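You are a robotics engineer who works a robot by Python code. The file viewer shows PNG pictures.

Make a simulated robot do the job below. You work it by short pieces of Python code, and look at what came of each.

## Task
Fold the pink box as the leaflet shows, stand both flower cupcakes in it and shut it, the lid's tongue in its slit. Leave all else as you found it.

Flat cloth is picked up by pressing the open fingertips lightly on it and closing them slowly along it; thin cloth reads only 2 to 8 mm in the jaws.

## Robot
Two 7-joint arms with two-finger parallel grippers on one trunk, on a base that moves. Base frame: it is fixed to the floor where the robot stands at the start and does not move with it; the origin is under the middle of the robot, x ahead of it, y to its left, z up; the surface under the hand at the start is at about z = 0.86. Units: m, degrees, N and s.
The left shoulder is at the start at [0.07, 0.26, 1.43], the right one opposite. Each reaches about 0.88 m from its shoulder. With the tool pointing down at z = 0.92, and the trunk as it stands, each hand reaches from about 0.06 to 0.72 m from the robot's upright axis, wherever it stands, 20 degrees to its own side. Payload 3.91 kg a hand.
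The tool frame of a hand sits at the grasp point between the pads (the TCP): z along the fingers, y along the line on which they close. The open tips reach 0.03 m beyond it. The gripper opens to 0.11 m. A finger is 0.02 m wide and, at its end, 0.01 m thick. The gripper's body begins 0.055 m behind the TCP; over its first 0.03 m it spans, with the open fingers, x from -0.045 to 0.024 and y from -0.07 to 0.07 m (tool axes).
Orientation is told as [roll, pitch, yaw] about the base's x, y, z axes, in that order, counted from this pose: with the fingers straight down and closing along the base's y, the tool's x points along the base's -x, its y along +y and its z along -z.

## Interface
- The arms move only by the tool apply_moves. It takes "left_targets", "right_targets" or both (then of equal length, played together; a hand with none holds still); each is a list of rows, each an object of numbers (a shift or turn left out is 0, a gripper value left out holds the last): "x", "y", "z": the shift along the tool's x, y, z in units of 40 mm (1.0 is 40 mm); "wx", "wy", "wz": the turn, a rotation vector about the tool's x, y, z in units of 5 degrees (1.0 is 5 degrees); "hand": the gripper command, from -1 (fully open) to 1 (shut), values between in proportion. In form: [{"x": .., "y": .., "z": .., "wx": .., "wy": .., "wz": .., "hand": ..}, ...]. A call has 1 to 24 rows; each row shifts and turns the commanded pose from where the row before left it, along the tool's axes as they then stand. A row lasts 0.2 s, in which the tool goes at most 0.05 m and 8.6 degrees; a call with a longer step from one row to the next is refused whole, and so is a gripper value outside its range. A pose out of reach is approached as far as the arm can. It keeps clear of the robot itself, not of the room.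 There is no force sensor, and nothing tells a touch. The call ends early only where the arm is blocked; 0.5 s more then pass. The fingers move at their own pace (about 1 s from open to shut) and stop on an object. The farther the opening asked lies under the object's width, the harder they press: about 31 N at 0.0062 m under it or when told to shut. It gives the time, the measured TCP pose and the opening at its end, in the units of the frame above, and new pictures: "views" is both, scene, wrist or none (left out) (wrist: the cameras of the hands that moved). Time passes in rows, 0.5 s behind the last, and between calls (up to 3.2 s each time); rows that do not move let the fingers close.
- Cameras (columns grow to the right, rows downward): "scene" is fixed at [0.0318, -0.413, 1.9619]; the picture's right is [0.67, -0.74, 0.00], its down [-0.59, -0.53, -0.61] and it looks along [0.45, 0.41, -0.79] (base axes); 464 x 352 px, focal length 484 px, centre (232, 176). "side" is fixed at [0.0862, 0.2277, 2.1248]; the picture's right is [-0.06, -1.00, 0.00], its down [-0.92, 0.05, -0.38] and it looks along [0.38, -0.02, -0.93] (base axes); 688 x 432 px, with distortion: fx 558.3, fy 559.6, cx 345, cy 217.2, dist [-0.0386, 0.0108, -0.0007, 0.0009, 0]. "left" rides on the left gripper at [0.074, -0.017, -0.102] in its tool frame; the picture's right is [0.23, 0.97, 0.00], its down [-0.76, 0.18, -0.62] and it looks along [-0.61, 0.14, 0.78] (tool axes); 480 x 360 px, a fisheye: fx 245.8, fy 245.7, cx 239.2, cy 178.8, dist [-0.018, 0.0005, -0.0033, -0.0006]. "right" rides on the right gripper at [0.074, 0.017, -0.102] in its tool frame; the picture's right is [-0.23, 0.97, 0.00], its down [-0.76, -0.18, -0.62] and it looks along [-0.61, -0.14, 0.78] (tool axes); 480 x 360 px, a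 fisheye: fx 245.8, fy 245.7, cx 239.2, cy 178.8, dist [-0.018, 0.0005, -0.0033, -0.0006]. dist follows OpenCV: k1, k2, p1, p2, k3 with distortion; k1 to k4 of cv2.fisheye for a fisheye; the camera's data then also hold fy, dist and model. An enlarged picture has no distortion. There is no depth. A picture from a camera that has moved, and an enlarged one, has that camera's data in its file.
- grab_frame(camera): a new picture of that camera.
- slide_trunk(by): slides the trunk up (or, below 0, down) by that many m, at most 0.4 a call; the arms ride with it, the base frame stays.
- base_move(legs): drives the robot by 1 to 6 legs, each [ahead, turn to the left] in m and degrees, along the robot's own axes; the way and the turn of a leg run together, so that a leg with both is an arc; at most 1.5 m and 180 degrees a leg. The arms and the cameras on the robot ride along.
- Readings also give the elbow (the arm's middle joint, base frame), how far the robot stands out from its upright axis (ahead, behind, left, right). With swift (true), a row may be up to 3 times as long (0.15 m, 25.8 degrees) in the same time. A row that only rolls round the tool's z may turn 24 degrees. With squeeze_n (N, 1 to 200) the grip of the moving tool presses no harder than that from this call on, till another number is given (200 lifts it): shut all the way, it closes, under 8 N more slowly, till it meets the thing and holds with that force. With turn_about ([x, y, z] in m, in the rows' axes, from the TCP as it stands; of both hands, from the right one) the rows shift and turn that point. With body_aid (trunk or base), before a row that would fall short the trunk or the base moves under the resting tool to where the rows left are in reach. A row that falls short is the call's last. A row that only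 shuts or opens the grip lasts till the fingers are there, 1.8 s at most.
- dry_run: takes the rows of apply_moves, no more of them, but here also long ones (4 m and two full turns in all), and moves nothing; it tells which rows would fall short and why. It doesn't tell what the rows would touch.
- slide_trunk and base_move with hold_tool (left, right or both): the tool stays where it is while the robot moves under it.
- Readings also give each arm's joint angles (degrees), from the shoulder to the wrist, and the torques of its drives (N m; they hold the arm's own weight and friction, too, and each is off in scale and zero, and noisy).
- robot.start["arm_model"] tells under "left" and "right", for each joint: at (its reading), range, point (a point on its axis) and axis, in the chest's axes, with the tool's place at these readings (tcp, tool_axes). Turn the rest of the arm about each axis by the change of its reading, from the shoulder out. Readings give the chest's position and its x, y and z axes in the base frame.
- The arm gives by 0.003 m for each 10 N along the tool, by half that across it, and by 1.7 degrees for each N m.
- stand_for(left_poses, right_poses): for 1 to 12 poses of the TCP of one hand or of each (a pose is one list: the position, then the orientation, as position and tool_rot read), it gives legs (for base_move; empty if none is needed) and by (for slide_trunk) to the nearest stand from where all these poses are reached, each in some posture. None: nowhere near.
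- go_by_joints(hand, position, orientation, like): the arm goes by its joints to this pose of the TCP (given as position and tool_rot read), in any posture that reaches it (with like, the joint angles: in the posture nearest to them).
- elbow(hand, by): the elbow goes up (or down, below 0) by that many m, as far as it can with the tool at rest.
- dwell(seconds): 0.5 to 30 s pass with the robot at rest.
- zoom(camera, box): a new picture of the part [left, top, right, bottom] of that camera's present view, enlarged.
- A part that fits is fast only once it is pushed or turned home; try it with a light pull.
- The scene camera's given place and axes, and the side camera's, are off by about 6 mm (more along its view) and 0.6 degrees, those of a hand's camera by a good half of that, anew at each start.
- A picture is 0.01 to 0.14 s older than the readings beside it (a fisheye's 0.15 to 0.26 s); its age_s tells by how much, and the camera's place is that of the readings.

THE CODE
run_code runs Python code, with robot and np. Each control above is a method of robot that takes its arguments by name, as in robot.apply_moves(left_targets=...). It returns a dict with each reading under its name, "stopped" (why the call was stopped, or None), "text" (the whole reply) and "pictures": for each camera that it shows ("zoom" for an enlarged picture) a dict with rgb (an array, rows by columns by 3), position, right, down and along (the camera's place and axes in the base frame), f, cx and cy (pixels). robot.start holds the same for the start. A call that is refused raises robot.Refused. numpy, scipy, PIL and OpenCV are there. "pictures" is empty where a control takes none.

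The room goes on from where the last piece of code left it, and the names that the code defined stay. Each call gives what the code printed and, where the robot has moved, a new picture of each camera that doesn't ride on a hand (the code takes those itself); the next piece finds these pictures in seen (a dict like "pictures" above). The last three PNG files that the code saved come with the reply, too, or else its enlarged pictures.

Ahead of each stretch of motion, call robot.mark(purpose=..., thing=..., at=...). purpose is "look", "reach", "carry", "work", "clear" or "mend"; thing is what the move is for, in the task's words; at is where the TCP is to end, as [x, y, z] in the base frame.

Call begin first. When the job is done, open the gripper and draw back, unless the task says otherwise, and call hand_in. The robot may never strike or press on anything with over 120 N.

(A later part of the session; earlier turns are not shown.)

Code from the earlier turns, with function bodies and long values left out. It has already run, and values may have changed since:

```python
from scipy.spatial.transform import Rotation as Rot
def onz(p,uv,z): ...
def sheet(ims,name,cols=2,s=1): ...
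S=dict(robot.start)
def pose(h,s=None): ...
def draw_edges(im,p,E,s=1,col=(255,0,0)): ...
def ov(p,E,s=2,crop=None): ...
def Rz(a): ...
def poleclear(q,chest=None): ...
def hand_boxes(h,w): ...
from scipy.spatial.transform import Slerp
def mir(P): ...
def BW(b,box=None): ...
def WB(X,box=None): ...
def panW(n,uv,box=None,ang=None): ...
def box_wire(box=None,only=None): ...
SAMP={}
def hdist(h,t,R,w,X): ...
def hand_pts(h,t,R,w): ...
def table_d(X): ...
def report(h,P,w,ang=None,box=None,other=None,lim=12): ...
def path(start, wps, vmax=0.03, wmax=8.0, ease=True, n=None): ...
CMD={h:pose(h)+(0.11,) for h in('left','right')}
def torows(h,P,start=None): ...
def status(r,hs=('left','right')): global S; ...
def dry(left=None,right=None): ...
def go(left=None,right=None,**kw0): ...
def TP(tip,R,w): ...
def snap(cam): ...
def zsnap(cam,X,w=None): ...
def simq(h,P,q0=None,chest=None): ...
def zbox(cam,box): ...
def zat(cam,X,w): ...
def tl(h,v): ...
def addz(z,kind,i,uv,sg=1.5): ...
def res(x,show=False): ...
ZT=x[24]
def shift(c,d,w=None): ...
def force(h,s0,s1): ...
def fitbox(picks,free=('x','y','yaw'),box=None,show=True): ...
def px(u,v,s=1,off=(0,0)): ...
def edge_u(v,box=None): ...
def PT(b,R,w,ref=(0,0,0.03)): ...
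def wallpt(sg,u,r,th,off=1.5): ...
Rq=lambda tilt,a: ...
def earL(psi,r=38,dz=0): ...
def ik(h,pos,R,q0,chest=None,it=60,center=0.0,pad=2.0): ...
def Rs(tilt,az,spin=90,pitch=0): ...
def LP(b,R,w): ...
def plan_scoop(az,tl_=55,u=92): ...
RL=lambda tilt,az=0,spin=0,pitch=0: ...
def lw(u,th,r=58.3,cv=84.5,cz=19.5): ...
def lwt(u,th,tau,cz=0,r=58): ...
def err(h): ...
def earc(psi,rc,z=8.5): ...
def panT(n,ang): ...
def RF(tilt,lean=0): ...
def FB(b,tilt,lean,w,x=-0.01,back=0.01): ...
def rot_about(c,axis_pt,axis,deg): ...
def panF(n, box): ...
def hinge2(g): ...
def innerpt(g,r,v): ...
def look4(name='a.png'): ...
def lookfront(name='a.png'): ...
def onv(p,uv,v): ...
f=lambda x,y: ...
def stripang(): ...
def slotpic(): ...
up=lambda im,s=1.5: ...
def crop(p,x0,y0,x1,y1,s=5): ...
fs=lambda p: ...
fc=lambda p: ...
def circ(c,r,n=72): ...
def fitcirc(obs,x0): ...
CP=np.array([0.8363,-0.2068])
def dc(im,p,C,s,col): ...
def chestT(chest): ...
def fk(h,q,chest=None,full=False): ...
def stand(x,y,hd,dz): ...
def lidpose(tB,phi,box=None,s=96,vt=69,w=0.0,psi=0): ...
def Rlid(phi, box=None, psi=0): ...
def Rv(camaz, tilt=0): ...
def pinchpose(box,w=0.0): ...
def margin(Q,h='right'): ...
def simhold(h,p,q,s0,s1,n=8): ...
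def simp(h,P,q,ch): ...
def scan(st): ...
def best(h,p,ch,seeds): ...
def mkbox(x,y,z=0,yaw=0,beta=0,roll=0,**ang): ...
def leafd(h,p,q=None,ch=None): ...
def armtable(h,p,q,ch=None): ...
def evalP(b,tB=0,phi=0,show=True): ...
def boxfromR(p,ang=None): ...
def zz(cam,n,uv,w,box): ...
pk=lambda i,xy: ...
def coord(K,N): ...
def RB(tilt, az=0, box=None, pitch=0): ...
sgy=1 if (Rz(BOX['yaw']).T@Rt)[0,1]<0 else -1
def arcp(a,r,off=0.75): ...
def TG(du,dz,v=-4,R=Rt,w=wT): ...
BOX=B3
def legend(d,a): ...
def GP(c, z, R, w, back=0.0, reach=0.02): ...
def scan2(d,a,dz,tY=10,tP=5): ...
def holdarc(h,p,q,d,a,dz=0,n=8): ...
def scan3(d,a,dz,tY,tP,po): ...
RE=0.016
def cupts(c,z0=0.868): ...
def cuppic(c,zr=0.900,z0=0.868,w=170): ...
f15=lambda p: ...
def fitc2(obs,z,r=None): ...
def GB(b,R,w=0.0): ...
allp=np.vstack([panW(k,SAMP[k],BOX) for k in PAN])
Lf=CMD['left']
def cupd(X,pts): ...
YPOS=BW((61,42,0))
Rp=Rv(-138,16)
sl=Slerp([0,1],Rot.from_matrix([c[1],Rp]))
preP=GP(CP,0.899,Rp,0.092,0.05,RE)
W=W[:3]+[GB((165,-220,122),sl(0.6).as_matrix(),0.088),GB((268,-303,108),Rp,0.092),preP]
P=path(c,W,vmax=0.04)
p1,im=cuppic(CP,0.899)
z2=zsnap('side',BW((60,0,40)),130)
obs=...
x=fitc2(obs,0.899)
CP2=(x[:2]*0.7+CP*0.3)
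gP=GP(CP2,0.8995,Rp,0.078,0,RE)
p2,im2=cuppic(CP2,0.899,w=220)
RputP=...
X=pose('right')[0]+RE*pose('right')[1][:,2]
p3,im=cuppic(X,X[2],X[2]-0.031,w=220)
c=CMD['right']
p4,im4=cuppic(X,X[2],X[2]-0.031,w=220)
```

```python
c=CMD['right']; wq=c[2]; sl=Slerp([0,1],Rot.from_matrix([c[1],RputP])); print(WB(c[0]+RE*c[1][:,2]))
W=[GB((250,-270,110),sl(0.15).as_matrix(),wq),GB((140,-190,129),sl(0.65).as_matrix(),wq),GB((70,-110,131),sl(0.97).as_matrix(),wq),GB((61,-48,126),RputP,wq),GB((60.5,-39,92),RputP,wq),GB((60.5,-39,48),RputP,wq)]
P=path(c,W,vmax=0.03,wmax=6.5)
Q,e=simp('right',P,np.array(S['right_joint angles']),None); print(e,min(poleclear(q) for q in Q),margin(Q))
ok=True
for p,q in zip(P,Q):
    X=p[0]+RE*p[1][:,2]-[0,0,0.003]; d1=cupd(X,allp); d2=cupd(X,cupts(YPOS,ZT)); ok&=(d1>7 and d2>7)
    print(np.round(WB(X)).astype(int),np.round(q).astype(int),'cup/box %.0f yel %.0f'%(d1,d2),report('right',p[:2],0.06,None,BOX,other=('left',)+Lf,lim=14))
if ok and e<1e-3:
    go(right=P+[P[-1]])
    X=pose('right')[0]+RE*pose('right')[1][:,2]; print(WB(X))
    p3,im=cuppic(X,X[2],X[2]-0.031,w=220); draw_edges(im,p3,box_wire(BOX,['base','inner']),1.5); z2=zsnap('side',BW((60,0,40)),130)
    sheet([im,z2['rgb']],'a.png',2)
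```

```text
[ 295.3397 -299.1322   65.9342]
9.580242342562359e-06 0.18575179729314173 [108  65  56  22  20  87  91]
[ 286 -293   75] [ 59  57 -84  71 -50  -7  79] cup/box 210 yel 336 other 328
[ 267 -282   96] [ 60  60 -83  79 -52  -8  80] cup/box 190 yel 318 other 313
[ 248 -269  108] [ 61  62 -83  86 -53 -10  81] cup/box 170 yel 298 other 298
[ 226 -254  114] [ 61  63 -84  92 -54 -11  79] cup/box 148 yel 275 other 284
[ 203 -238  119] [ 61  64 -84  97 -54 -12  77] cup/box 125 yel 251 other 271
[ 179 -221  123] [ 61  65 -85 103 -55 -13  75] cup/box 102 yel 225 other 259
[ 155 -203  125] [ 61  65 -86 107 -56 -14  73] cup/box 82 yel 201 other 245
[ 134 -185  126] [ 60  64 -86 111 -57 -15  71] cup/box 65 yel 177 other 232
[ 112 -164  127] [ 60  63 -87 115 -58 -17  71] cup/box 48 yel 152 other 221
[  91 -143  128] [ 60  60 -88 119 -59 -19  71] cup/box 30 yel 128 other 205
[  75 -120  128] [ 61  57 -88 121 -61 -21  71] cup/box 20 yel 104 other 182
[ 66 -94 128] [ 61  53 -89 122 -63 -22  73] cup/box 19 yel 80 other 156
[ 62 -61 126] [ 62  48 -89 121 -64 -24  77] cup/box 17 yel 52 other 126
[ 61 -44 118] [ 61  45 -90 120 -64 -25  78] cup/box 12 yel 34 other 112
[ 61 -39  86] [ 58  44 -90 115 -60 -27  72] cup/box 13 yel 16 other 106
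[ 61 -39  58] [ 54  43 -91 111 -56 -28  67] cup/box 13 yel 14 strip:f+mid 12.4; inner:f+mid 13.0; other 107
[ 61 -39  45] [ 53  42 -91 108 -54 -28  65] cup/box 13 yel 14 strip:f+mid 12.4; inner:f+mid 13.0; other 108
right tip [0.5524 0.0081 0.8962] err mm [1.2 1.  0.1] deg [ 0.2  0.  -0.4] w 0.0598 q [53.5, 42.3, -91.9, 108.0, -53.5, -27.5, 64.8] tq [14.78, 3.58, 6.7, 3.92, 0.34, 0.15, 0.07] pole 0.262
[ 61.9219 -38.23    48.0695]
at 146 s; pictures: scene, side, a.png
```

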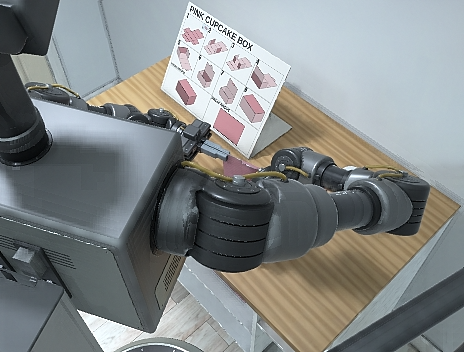

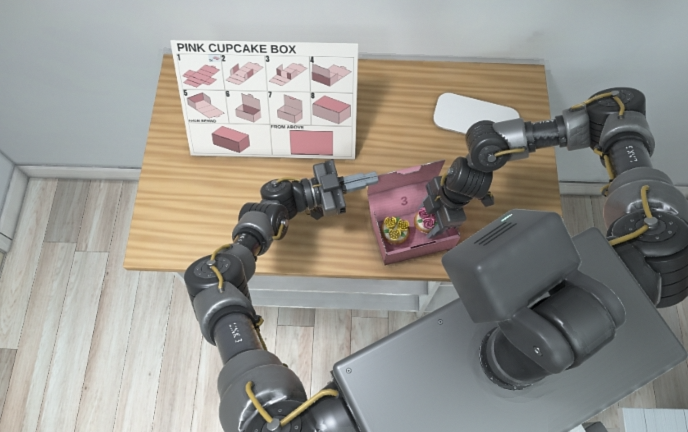

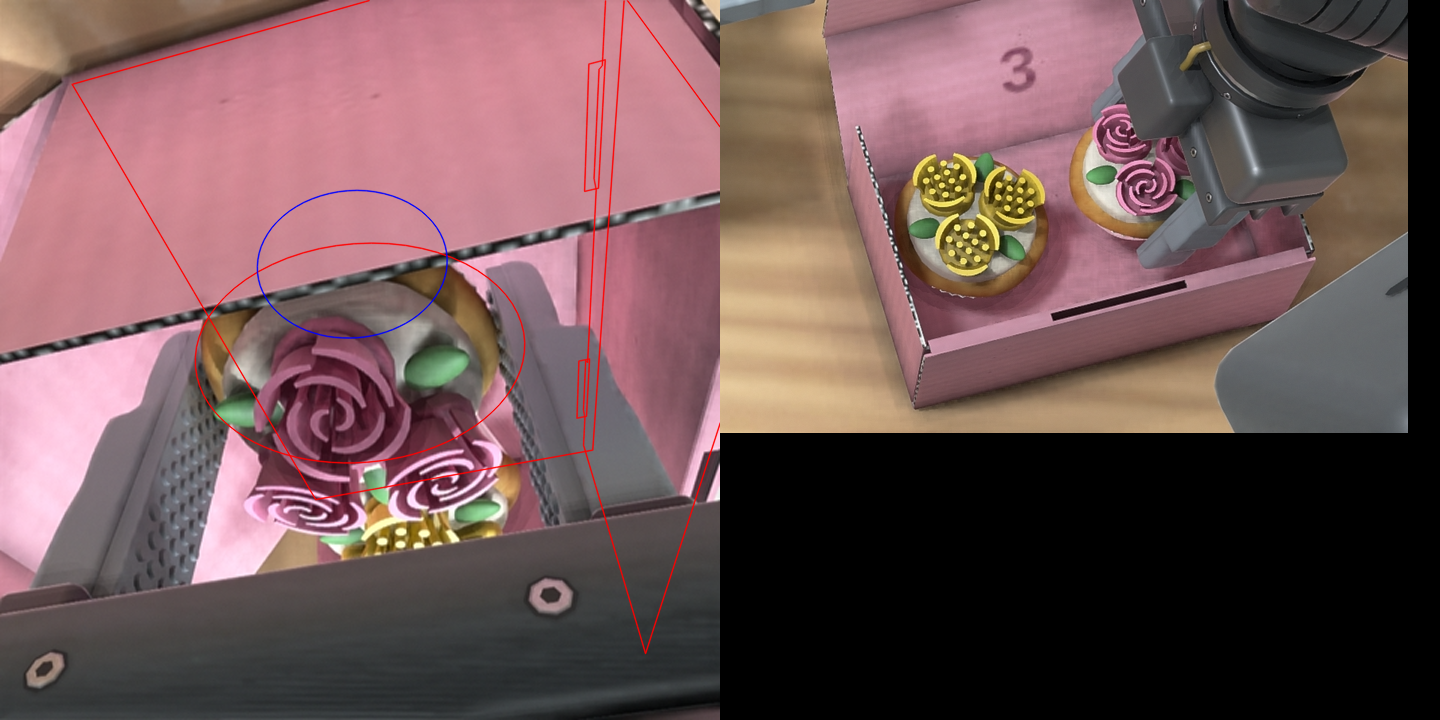

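```python
c=CMD['right']; d1=shift(c,(0,0,-0.015))
go(right=[shift(c,(0,0,-0.005)),shift(c,(0,0,-0.011)),shift(c,(0,0,-0.014)),d1,d1])
robot.mark(purpose='clear',thing='pink flower cupcake',at=[float(v) for v in d1[0]+[0,0,0.08]])
go(right=[shift(d1,(0,0,0),0.074),shift(d1,(0,0,0),0.074)])
X=pose('right')[0]+RE*pose('right')[1][:,2]; print(WB(X))
p3,im=cuppic(X,ZT+0.031,ZT,w=220); z2=zsnap('side',BW((60,0,40)),130)
sheet([im,z2['rgb']],'a.png',2)
```

```text
right tip [0.5518 0.0089 0.8817] err mm [0.6 1.7 0.6] deg [ 0.3 -0.  -0.4] w 0.0599 q [51.9, 41.8, -92.1, 105.9, -51.3, -27.7, 62.2] tq [12.77, 5.83, 4.82, 3.57, -0.05, 0.38, -0.04] pole 0.262
right tip [0.5517 0.009  0.8809] err mm [ 0.5  1.8 -0.2] deg [ 0.3  0.1 -0.4] w 0.074 q [51.7, 41.8, -92.1, 105.7, -51.1, -27.7, 62.0] tq [13.95, 3.41, 4.93, 4.1, 0.42, 0.15, 0.0] pole 0.261
[ 61.3876 -37.2843  32.7774]
at 148 s; pictures: scene, side, a.png
```

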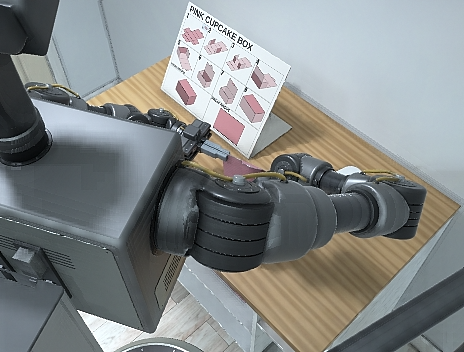

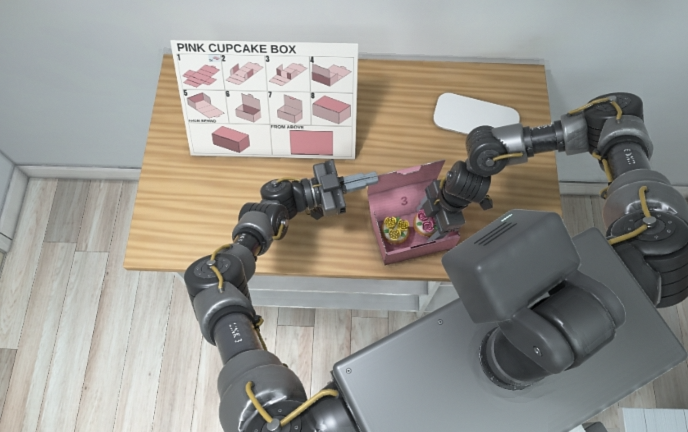

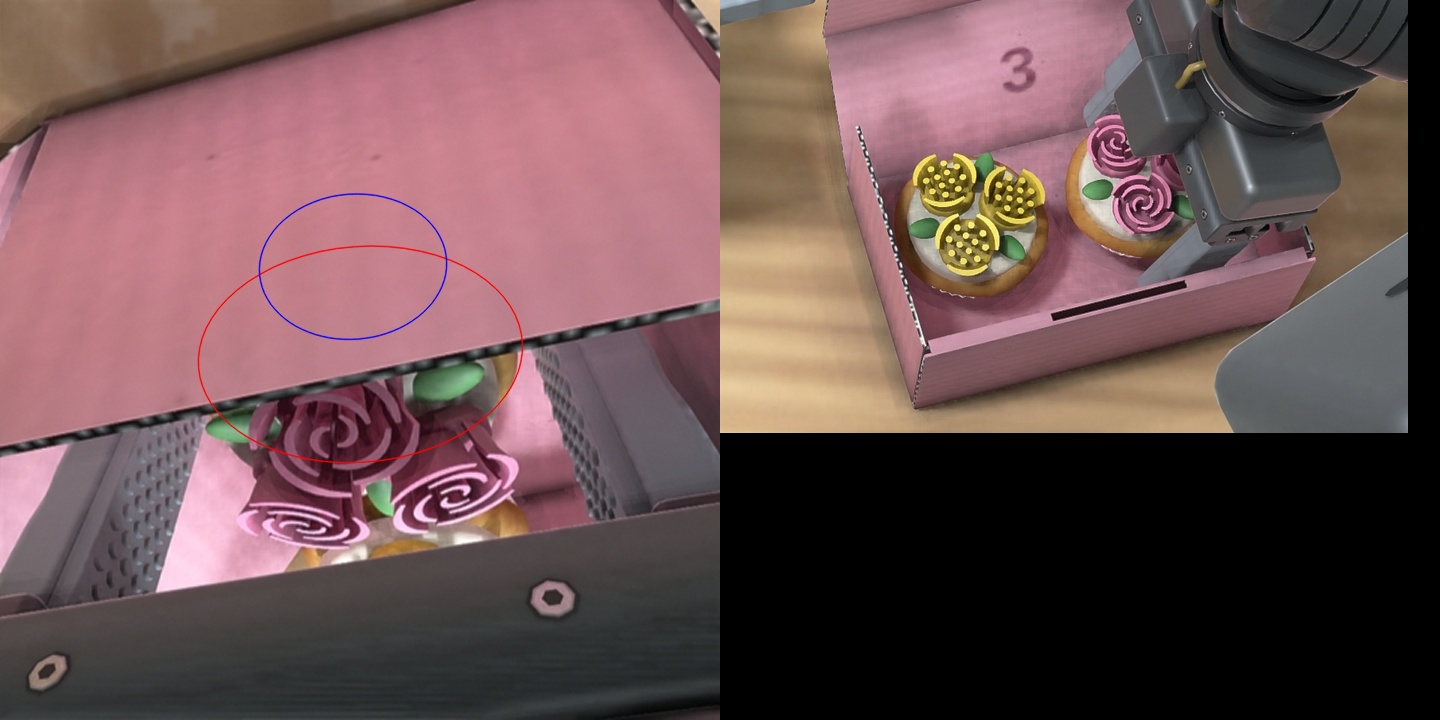

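```python
PPOS=BW((61,-39,0)); TR=48
def bx(tB,phi,tg=TR,box=None): 
    b=dict(box or BOX); b['ang']=dict(b['ang'],back=tB,lid=phi-tB,tongue=tg); return b
def thinge(tB,phi): a=np.radians(tB); f=np.radians(phi); return np.array([107.2+79.7*np.cos(a)+108.1*np.cos(f),0,-0.75+79.7*np.sin(a)+108.1*np.sin(f)])
Rg=RB(28,0,pitch=4); wG=0.0
def FG(u,z,v=-5,R=Rg,w=wG): return PT((u,v,z),R,w,(0.01,-sgy*(w/2+0.01),0.03))
def tcon(tB,phi,tg,r,off=0.75):
    H=thinge(tB,phi); f=np.radians(phi+tg); return H[0]+r*np.cos(f)+off*np.sin(f),H[2]+r*np.sin(f)-off*np.cos(f)
c=CMD['right']; CMD['right']=c=shift(c,(0.0004,0.001,0))
A1=(88.3,164.0)
u0,z0=tcon(*A1,TR,14,6.0); print(thinge(*A1),u0,z0)
W=[GB((61.5,-44,82),RputP,0.074),GB((56,-50,118),RB(18,0,pitch=1),0.07),FG(2,130,-35,RB(24,0,pitch=3),0.035),FG(-18,122,-14,Rg,0.008),FG(u0,z0)]
PR=path(c,W[:4],vmax=0.03); nR=len(PR)
k0=nR-4
sL=np.cumsum([.5]+[1]*8+[.7,.35]); sL/=sL[-1]
AL=[(52,94)]*k0+[(52+(A1[0]-52)*s,94+(A1[1]-94)*s) for s in sL]
n=len(AL); PR=PR+[PR[-1]]*(n-nR-3)+path(PR[-1],[W[4]],n=3)
l0=lidpose(52,94,BOX); print('left cmd - model',np.round((CMD['left'][0]-l0[0])*1000,1))
PL=[CMD['left']]*k0+[lidpose(a,f,BOX) for a,f in AL[k0:]]
QR,e=simp('right',PR,np.array(S['right_joint angles']),None); QL,e2=simp('left',PL,np.array(S['left_joint angles']),None); print(e,e2,n)
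for i in range(n):
    p=PR[i]; b=bx(*AL[i])
    print(i,np.round(AL[i]),np.round(QR[i]).astype(int),np.round(QL[i]).astype(int),'pole %.2f pink %.0f Ltab %.0f'%(poleclear(QR[i]),hdist('right',p[0],p[1],p[2],cupts(PPOS,ZT)).min(),armtable('left',PL[i],QL[i])),report('right',p[:2],p[2],None,b,other=('left',)+PL[i],lim=16))
dry(left=PL,right=PR)
```

```text
[  5.652    0.     108.7113] -9.400178608938127 106.38073789300621
left cmd - model [ 0.4 -0.5 -0. ]
9.2389587631921e-06 7.596856655413709e-06 15
0 [52 94] [ 54  42 -92 108 -54 -28  65] [  53    8 -101   49    5   59   51] pole 0.26 pink 3 Ltab 59 eR:f+mid 8.5; front:f+mid 10.8; strip:f+mid 6.8; inner:f+mid 7.4; other 109
1 [52 94] [ 56  44 -91 113 -58 -27  70] [  53    8 -101   49    5   59   51] pole 0.26 pink 6 Ltab 59 eR:f+mid 10.8; front:f+mid 11.7; strip:f+mid 8.8; inner:f+mid 8.7; other 111
2 [52 94] [ 59  47 -90 119 -60 -27  73] [  53    8 -101   49    5   59   51] pole 0.25 pink 33 Ltab 59 other 118
3 [52 94] [ 59  48 -89 124 -60 -27  75] [  53    8 -101   49    5   59   51] pole 0.25 pink 50 Ltab 59 other 118
4 [54. 98.] [ 58  49 -90 130 -60 -32  80] [  53    9 -102   53    7   57   48] pole 0.25 pink 62 Ltab 58 other 126
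5 [ 58. 105.] [ 56  48 -91 136 -60 -38  83] [  54   11 -105   58   11   53   42] pole 0.25 pink 71 Ltab 57 other 135
6 [ 62. 112.] [ 52  48 -90 138 -56 -42  79] [  54   13 -108   62   14   51   36] pole 0.24 pink 79 Ltab 56 other 134
7 [ 65. 120.] [ 50  48 -89 137 -52 -43  75] [  54   14 -111   66   17   48   29] pole 0.24 pink 81 Ltab 54 other 121
8 [ 69. 127.] [ 50  48 -89 137 -52 -43  75] [  54   15 -113   68   20   46   22] pole 0.24 pink 81 Ltab 53 other 107
9 [ 73. 134.] [ 50  48 -89 137 -52 -43  75] [  54   16 -116   70   23   45   15] pole 0.24 pink 81 Ltab 51 other 95
10 [ 77. 142.] [ 50  48 -89 137 -52 -43  75] [  54   16 -119   71   26   44    8] pole 0.24 pink 81 Ltab 50 other 85
11 [ 81. 149.] [ 50  48 -89 137 -52 -43  75] [  53   16 -121   71   28   43    1] pole 0.24 pink 81 Ltab 48 other 79
12 [ 84. 156.] [ 49  48 -89 135 -51 -42  74] [  52   15 -124   70   31   43   -6] pole 0.24 pink 77 Ltab 47 tongue:f-tip 12.0; other 71
13 [ 87. 161.] [ 49  47 -88 133 -50 -42  72] [  52   15 -125   69   33   43  -11] pole 0.24 pink 69 Ltab 47 tongue:f-tip 7.9; other 63
14 [ 88. 164.] [ 48  47 -88 132 -50 -41  71] [  51   15 -126   69   34   43  -13] pole 0.24 pink 66 Ltab 46 lid:f-tip 14.9; tongue:f-tip 6.9; other 60
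at 148 s; pictures: scene, side
```

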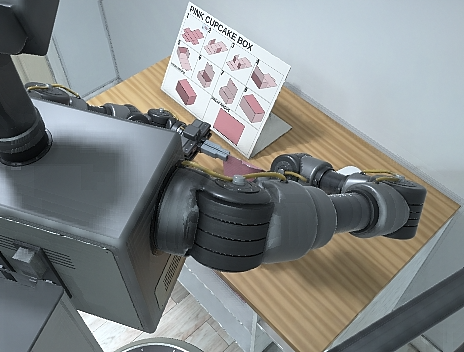

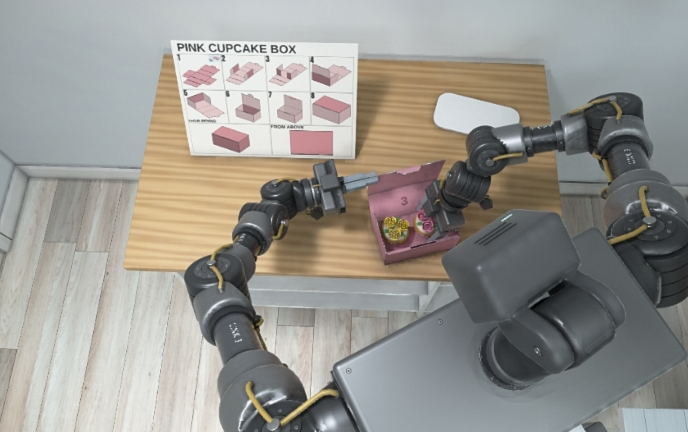

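```python
Rg=RB(28,0,pitch=0)
def FG(u,z,v=-5,R=None,w=wG): return PT((u,v,z),Rg if R is None else R,w,(0.01,-sgy*(w/2+0.01),0.03))
W=[GB((61.5,-44,82),RputP,0.074),GB((57,-50,117),RB(18,0),0.07),FG(8,124,-35,RB(24,0),0.035),FG(-14,119,-14,Rg,0.008),FG(u0,z0)]
PR=path(c,W[:4],vmax=0.03); nR=len(PR); k0=nR-3
AL=[(52,94)]*k0+[(52+(A1[0]-52)*s,94+(A1[1]-94)*s) for s in sL]
n=len(AL); PR=PR+[PR[-1]]*(n-nR-3)+path(PR[-1],[W[4]],n=3)
PL=[CMD['left']]*k0+[lidpose(a,f,BOX) for a,f in AL[k0:]]
QR,e=simp('right',PR,np.array(S['right_joint angles']),None); print(e,QR[:,3].max())
dm=[min(hdist('right',PR[i][0],PR[i][1],PR[i][2],panW(k,SAMP[k],bx(*AL[i]))).min() for k in('lid','tongue','strip','sR')) for i in range(n)]; print(np.round(dm))
if min(dm)>5:
    robot.mark(purpose='work',thing='lid of the pink box',at=[float(v) for v in PL[-1][0]])
    go(left=PL+[PL[-1]],right=PR+[PR[-1]],squeeze_n=28)
    BOX=bx(*A1)
    pr=snap('right'); zr=zat('right',BW((0,-15,88)),110); zs=zsnap('side',BW((50,0,70)),130); pl=snap('left')
    sheet([ov(pr,box_wire(BOX),1),ov(zr,box_wire(BOX,['strip','tongue']),1),ov(zs,box_wire(BOX),1),ov(pl,box_wire(BOX),1)],'a.png',2,1.1)
```

```text
7.159975806335622e-06 134.8726749355534
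[ 7.  8. 17. 31. 41. 47. 46. 44. 44. 44. 40. 26. 19.  8.  7.  7.]
left tip [0.4894 0.1005 0.9674] err mm [ 0.5 -0.6  0.5] deg [-0.1  0.5  0.2] w 0.0007 q [50.9, 14.9, -124.7, 69.2, 32.9, 42.8, -13.3] tq [17.27, -0.91, 6.21, 2.91, 1.39, 0.73, -0.1] 
right tip [0.4652 0.0304 0.9722] err mm [-0.2  0.3 -0.4] deg [ 0.1 -0.2 -0.4] w 0.0002 q [50.7, 46.8, -89.5, 130.2, -49.7, -35.7, 73.0] tq [11.95, 3.91, 5.55, 4.61, 0.81, 0.23, -0.07] pole 0.243
at 152 s; pictures: scene, side, a.png
```

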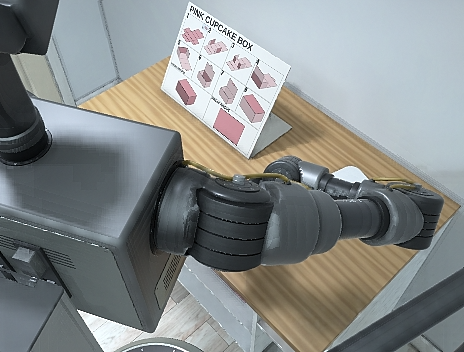

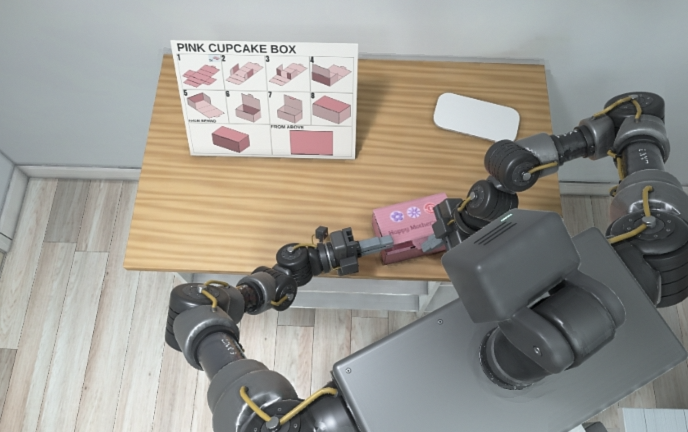

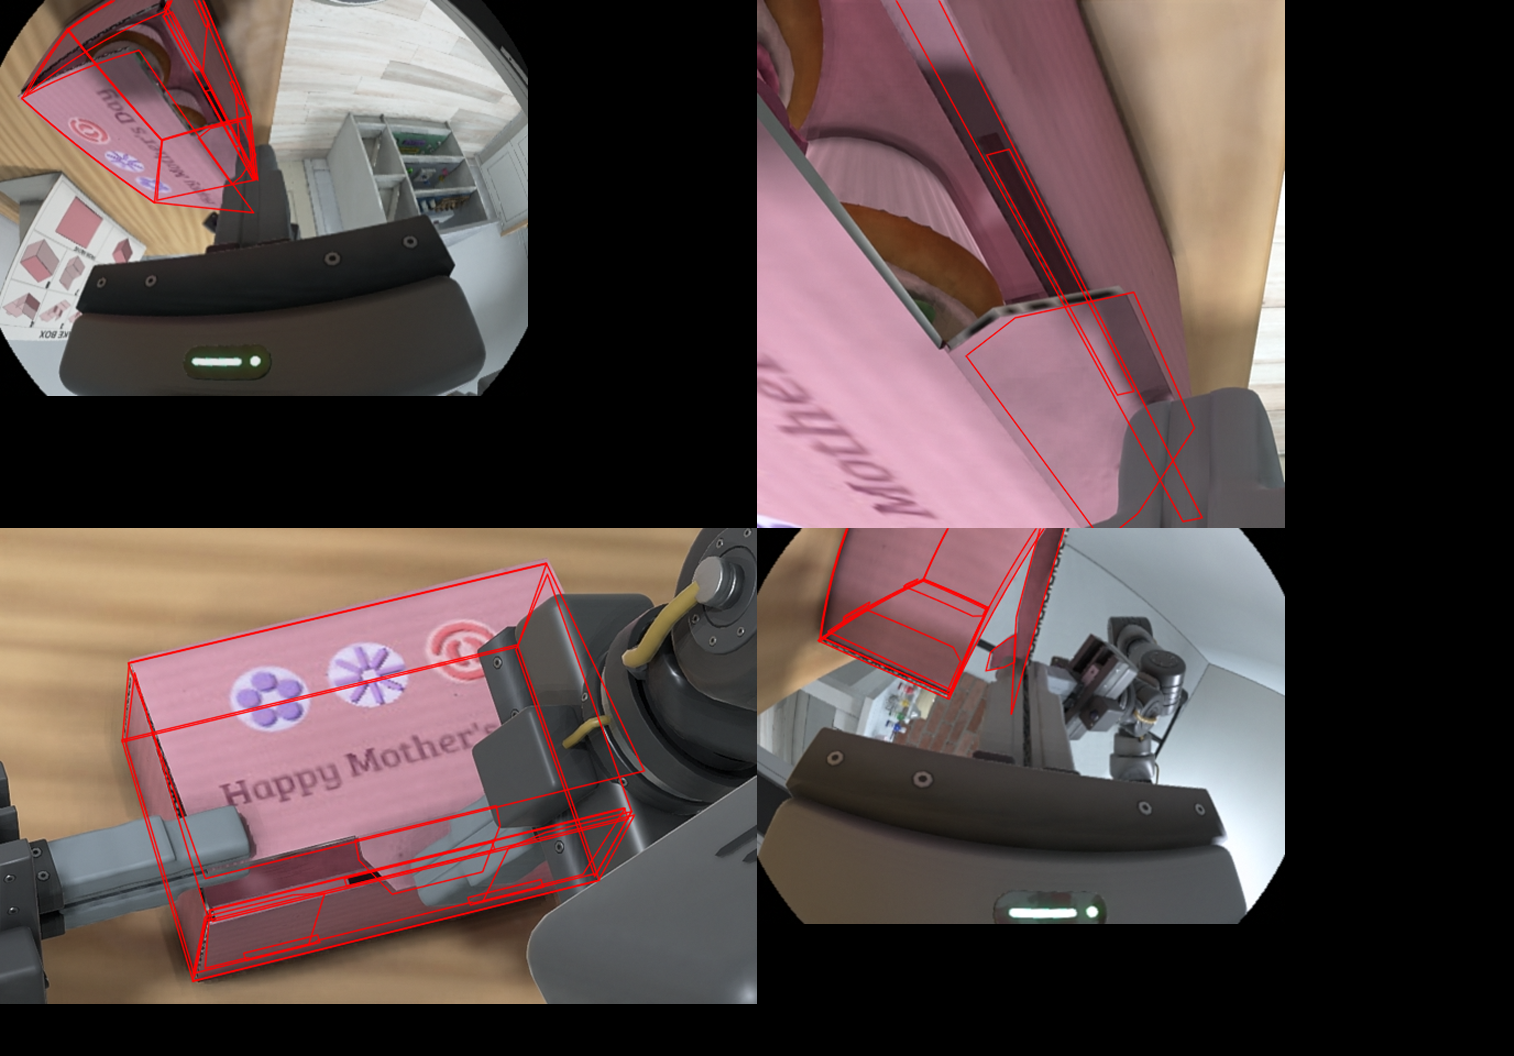

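```python
zr=zat('right',BW((0,-24,92)),75); zl=zat('left',BW((-3,20,92)),75); zs=zsnap('side',BW((0,15,90)),45)
E=box_wire(BOX,['strip','tongue'])
sheet([zr['rgb'],zl['rgb'],ov(zr,E,1),ov(zl,E+box_wire(BOX,['sL']),1)],'a.png',2,1.5); sheet([ov(zs,E,1),zs['rgb']],'b.png',1,1.5)
```

```text
at 152 s; pictures: a.png, b.png
```

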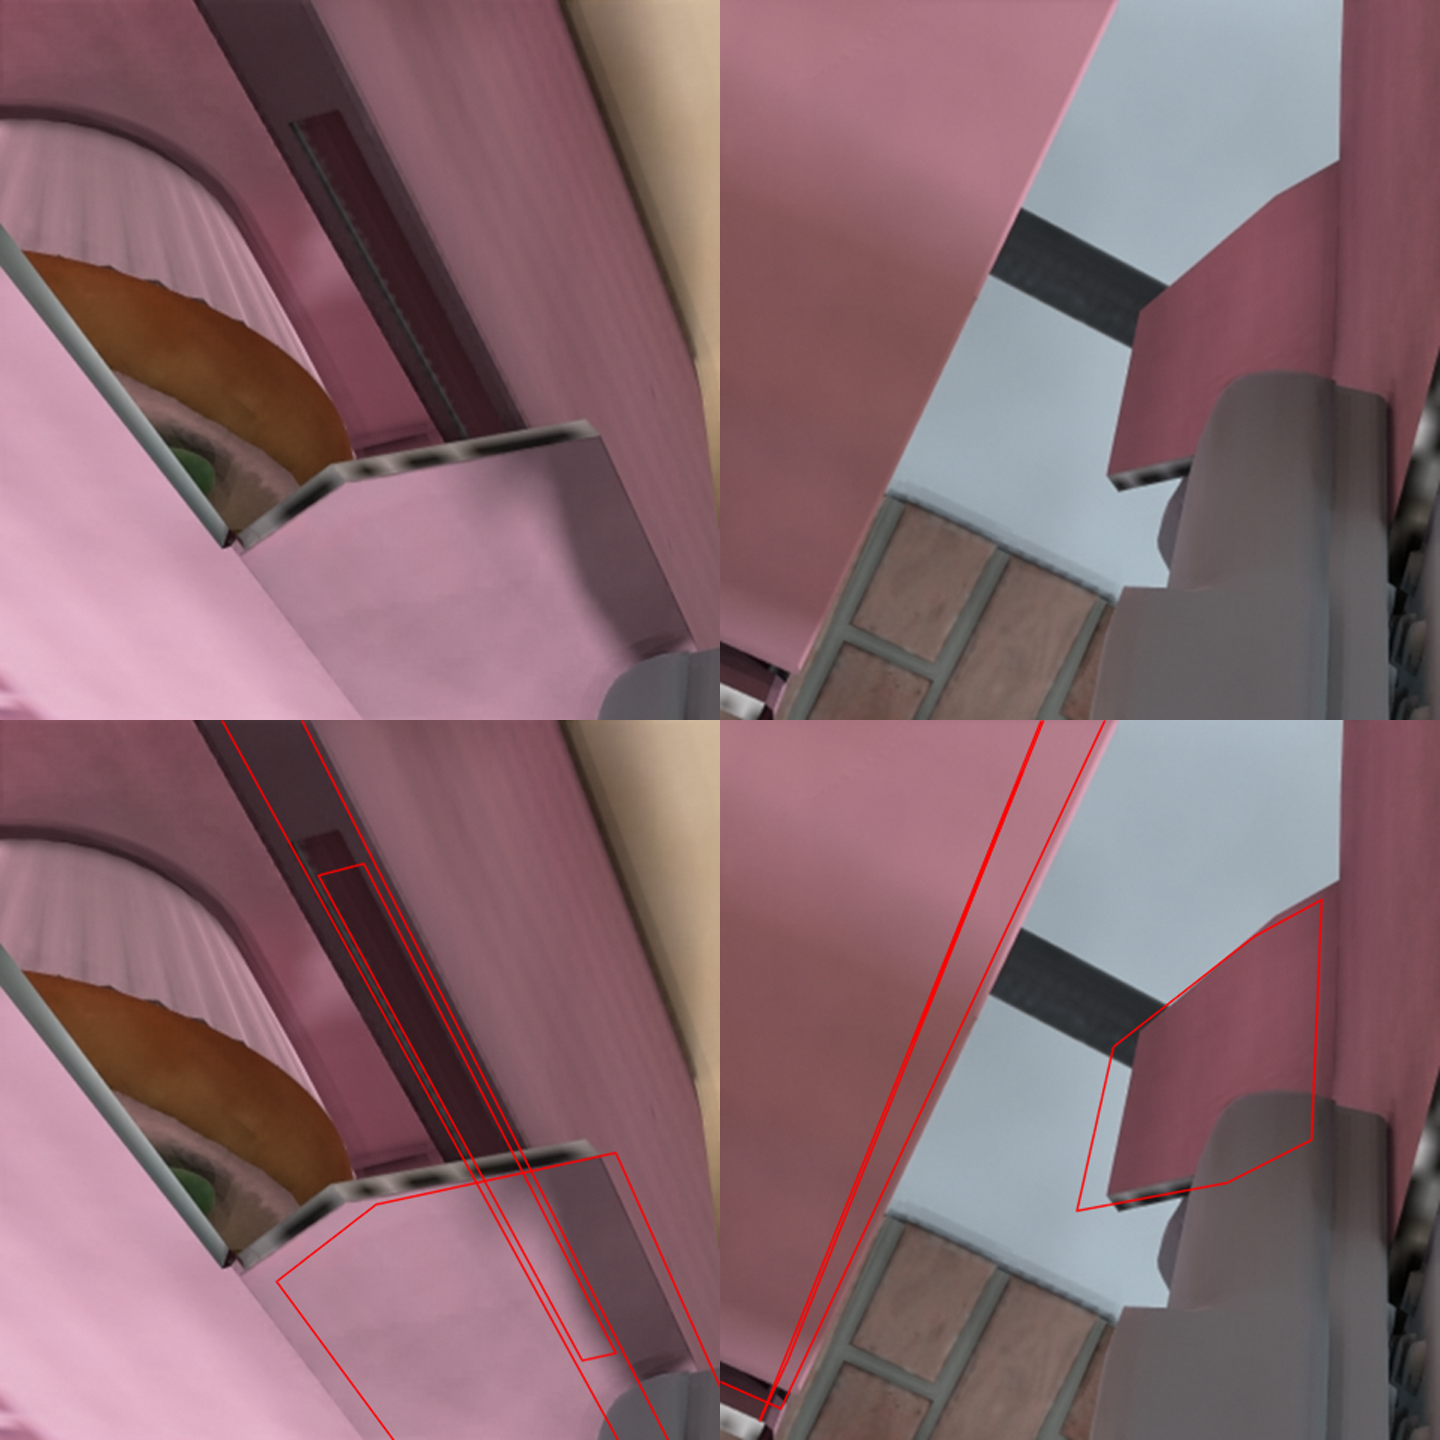

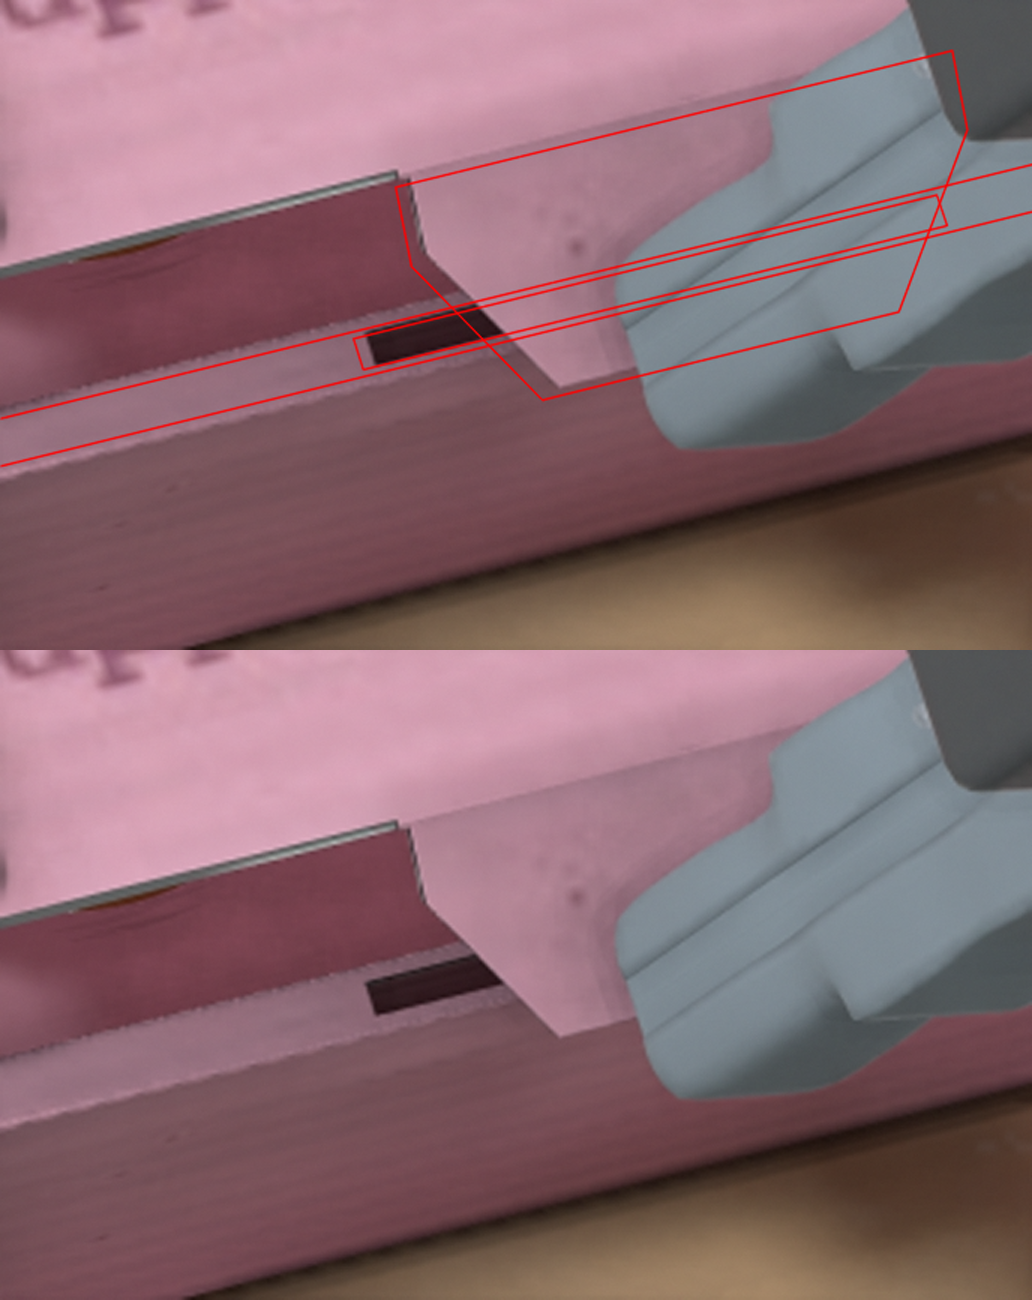

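```python
def onbz(p,uv,z): return WB(onz(p,uv,ZT+z/1000))
print('R slit',onbz(zr,f15((290,123)),78),onbz(zr,f15((337,110)),78))
print('R slit far',onbz(zr,f15((452,440)),78),onbz(zr,f15((505,430)),78))
for v in(-28,-29.5,-31): print('R hinge',onv(zr,f15((233,541)),v),'tip',onv(zr,f15((591,428)),v+10))
print('S slit',onbz(zs,f15((366,333)),78),onbz(zs,f15((375,366)),78))
for z in(108.7,110.5): print('S hinge outer',onbz(zs,f15((412,175)),z),'tip outer',onbz(zs,f15((561,386)),z-12))
g15=lambda p:f15((p[0]-720,p[1]))
print('L tip left',onv(zl,g15((1113,481)),17),'tip right inner',onv(zl,g15((1140,312)),-19),'hinge right inner',onv(zl,g15((1339,160)),-29))
print('L wall top',onv(zl,g15((1115,0)),86),onv(zl,g15((800,670)),86))
print('model hinge',thinge(*A1),'tip',tcon(*A1,48,24,0))
t,R=pose('right'); print('finger corner',WB(t+R@np.array([0.01,-sgy*0.01,0.03])))
```

```text
R slit [  2.0095 -34.2637  78.    ] [ -1.3237 -34.3164  78.    ]
R slit far [ 2.9309 -1.7232 78.    ] [-1.4452 -1.4509 78.    ]
R hinge [  8.9864 -28.     105.7227] tip [-12.6147 -18.      94.4998]
R hinge [  8.2568 -29.5    107.0199] tip [-12.9864 -19.5     95.8318]
R hinge [  7.5273 -31.     108.3172] tip [-13.3582 -21.      97.1639]
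S slit [ 1.6591 28.9157 78.    ] [-1.8273 29.0552 78.    ]
S hinge outer [  6.5998  26.2258 108.7   ] tip outer [-13.8364  16.1031  96.7   ]
S hinge outer [  6.0331  26.6056 110.5   ] tip outer [-14.3658  16.4945  98.5   ]
L tip left [-12.3877  17.      97.9098] tip right inner [-11.9809 -19.      97.1923] hinge right inner [  8.3464 -29.     108.8518]
L wall top [44.4789 86.     77.6724] [ 2.2645 86.     77.783 ]
model hinge [  5.652    0.     108.7113] tip (np.float64(-14.701143985103158), np.float64(95.9932566737356))
finger corner [ -9.4258  -4.7114 105.9913]
at 152 s; pictures: none, as the robot has not moved
```

```python
Ha=np.array([6.7,109.0])
def fcon(H,a,r=14,off=0.75): a=np.radians(a); return FG(H[0]-r*np.cos(a)-off*np.sin(a),H[1]-r*np.sin(a)+off*np.cos(a))
P=[fcon(Ha,30,14,2.0),fcon(Ha,42),fcon(Ha,55),fcon(Ha,67),fcon(Ha,75),fcon(Ha,77)]
robot.mark(purpose='work',thing="lid's tongue",at=[float(v) for v in P[-1][0]])
go(right=P+[P[-1]])
def looktongue(zc=88):
    zr=zat('right',BW((0,-24,zc)),75); zl=zat('left',BW((0,20,zc)),75); zs=zsnap('side',BW((0,15,85)),45)
    sheet([up(zr['rgb']),up(zl['rgb']),up(zs['rgb'])],'a.png',2); return zr,zl,zs
zr,zl,zs=looktongue()
```

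```text
right tip [0.4763 0.0336 0.9602] err mm [-1.   1.1 -1.6] deg [ 0.1 -0.1 -0.3] w 0.0002 q [49.7, 46.8, -88.8, 126.8, -48.1, -33.8, 69.5] tq [13.36, 4.89, 5.55, 4.38, 1.05, 0.13, -0.03] pole 0.242
at 153 s; pictures: scene, side
```

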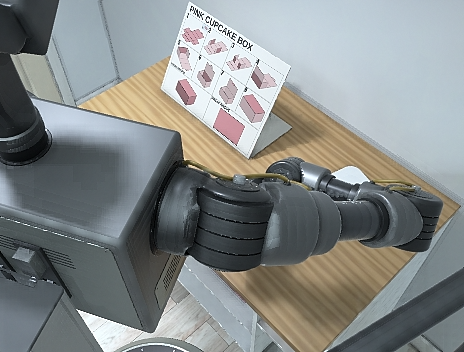

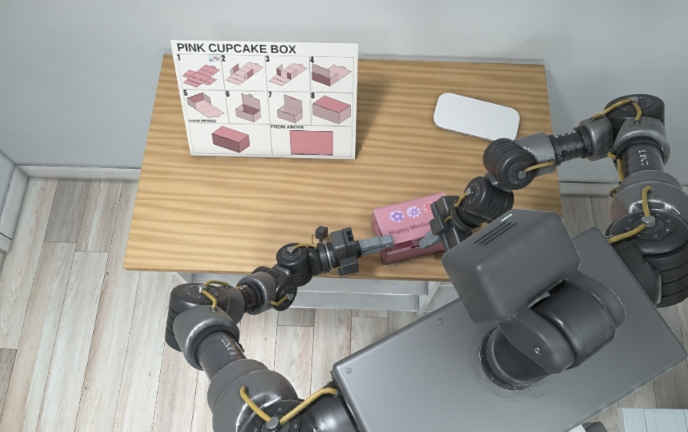

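```python
zr=zat('right',BW((0,-24,88)),75); zl=zat('left',BW((0,20,88)),75); zs=zsnap('side',BW((0,15,85)),45)
sheet([up(zr['rgb']),up(zl['rgb'])],'c.png',2); sheet([up(zs['rgb'])],'d.png',1)
```

```text
at 153 s; pictures: c.png, d.png
```

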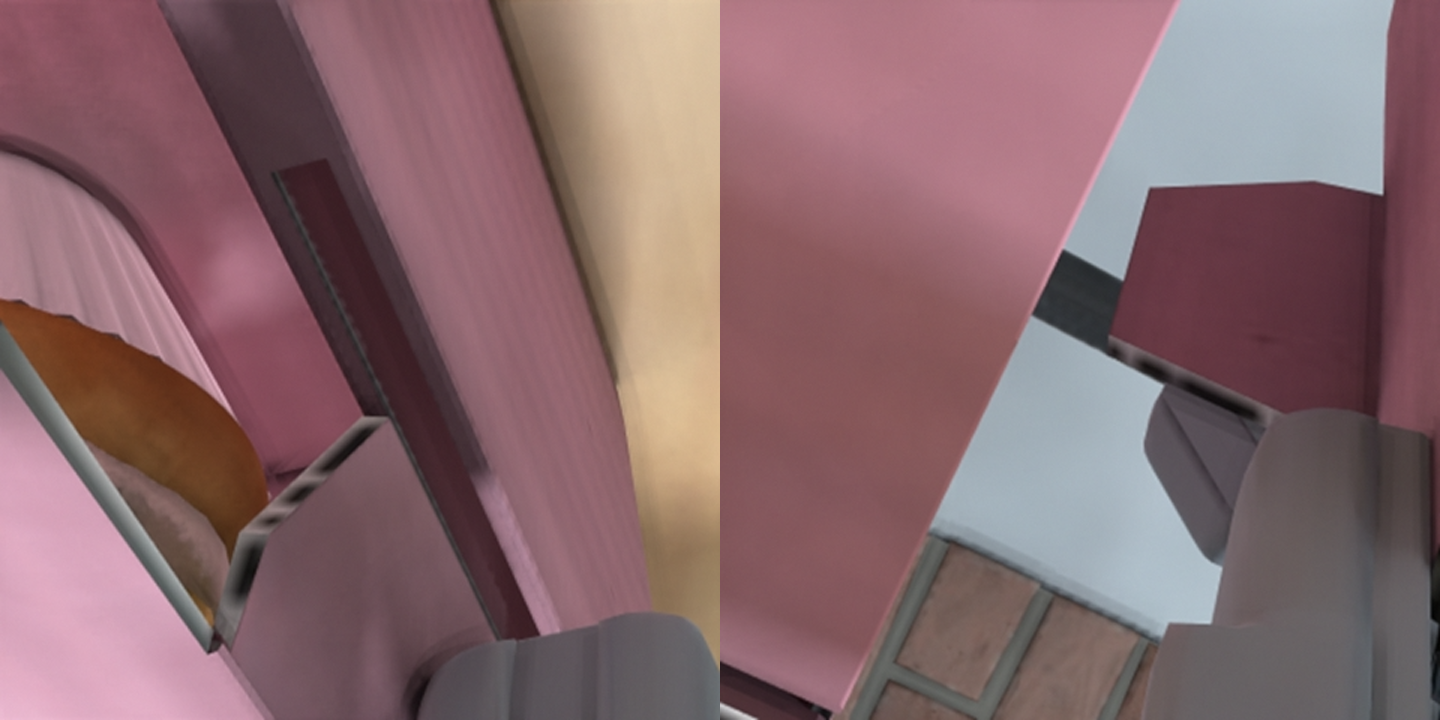

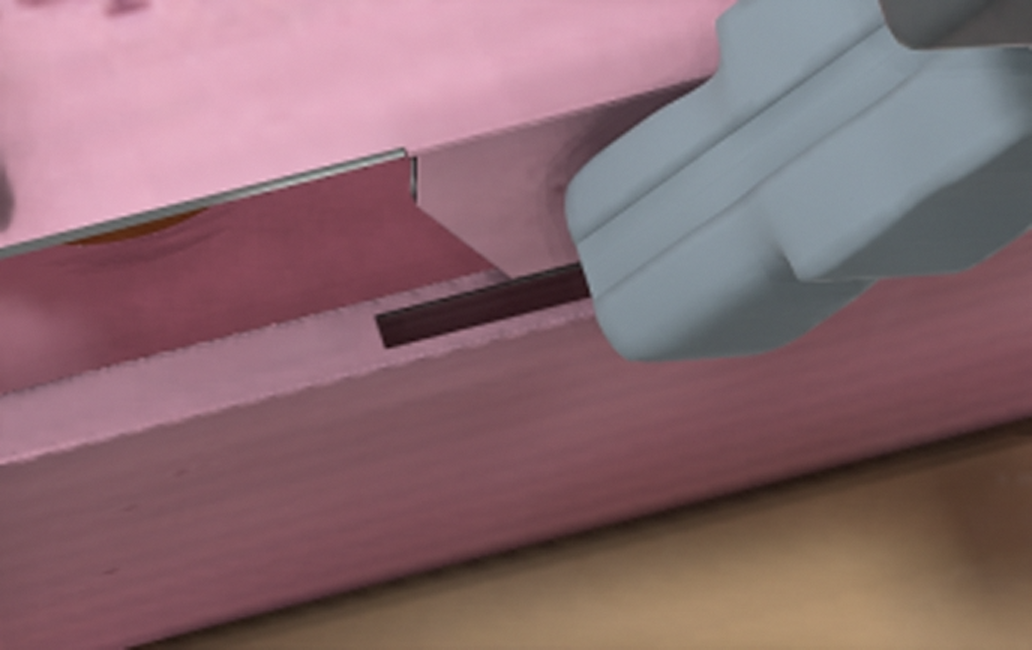

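```python
a=onbz(zr,f15((273,173)),78); b=onbz(zr,f15((327,159)),78); print('R slit',a,b); dv=a[1]+31
print('R hinge',onv(zr,f15((217,643)),-29.6+dv),'tip',onv(zr,f15((376,417)),-19.6+dv))
print('S slit',onbz(zs,f15((375,316)),78),onbz(zs,f15((385,349)),78),'tip outer',onbz(zs,f15((512,279)),85.7),'hinge outer',onbz(zs,f15((415,155)),109.3))
print('L tip left',onv(zl,g15((1108,345)),16.6),'tip right inner',onv(zl,g15((1150,188)),-19.4),'hinge right inner',onv(zl,g15((1384,196)),-29.4))
print('L wall',onv(zl,g15((1180,0)),86),onv(zl,g15((843,708)),86))
```

```text
R slit [  3.1127 -32.4147  78.    ] [ -0.3526 -32.442   78.    ]
R hinge [  8.3697 -31.0147 110.2276] tip [  0.8961 -21.0147  88.2337]
S slit [ 1.6033 28.6987 78.    ] [-1.9138 28.7438 78.    ] tip outer [-0.4045 16.201  85.7   ] hinge outer [  6.8189  26.5924 109.3   ]
L tip left [ 1.7158 16.6    87.7725] tip right inner [  2.9637 -19.4     87.5114] hinge right inner [ 10.5883 -29.4    109.3707]
L wall [48.2253 86.     78.1448] [ 3.6071 86.     78.0661]
at 153 s; pictures: none, as the robot has not moved
```

```python
A2=(88.7,167.9); Rb=Rz(BOX['yaw']); cR=CMD['right']
ss=[0.25,0.65,0.9,1,1]
PL=[lidpose(A1[0]+(A2[0]-A1[0])*s,A1[1]+(A2[1]-A1[1])*s,BOX) for s in ss]; PR=[shift(cR,Rb@np.array([-0.85,0,-7.55])*s/1000) for s in ss]
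robot.mark(purpose='work',thing="lid's tongue into its slit",at=[float(v) for v in PL[-1][0]])
go(left=PL,right=PR); BOX=bx(*A2,90)
zr=zat('right',BW((0,-22,82)),55); zl=zat('left',BW((0,20,88)),75); zs=zsnap('side',BW((0,20,80)),35)
sheet([up(zr['rgb']),up(zl['rgb'])],'c.png',2); sheet([up(zs['rgb'])],'d.png',1)
```

```text
left tip [0.4867 0.0997 0.9608] err mm [ 0.  -0.9  0.2] deg [-0.1  0.4 -0.1] w 0.0007 q [50.2, 14.3, -125.4, 67.5, 34.1, 43.5, -16.7] tq [15.5, 0.2, 4.79, 3.42, 1.44, 1.02, -0.05] 
right tip [0.4745 0.0326 0.9527] err mm [-2.1  0.3 -1.6] deg [ 0.2 -0.1 -0.4] w 0.0002 q [48.5, 46.8, -88.8, 125.8, -46.8, -34.0, 67.5] tq [12.12, 4.73, 4.97, 4.42, 0.6, -0.13, 0.0] pole 0.240
at 155 s; pictures: scene, side, c.png, d.png
```

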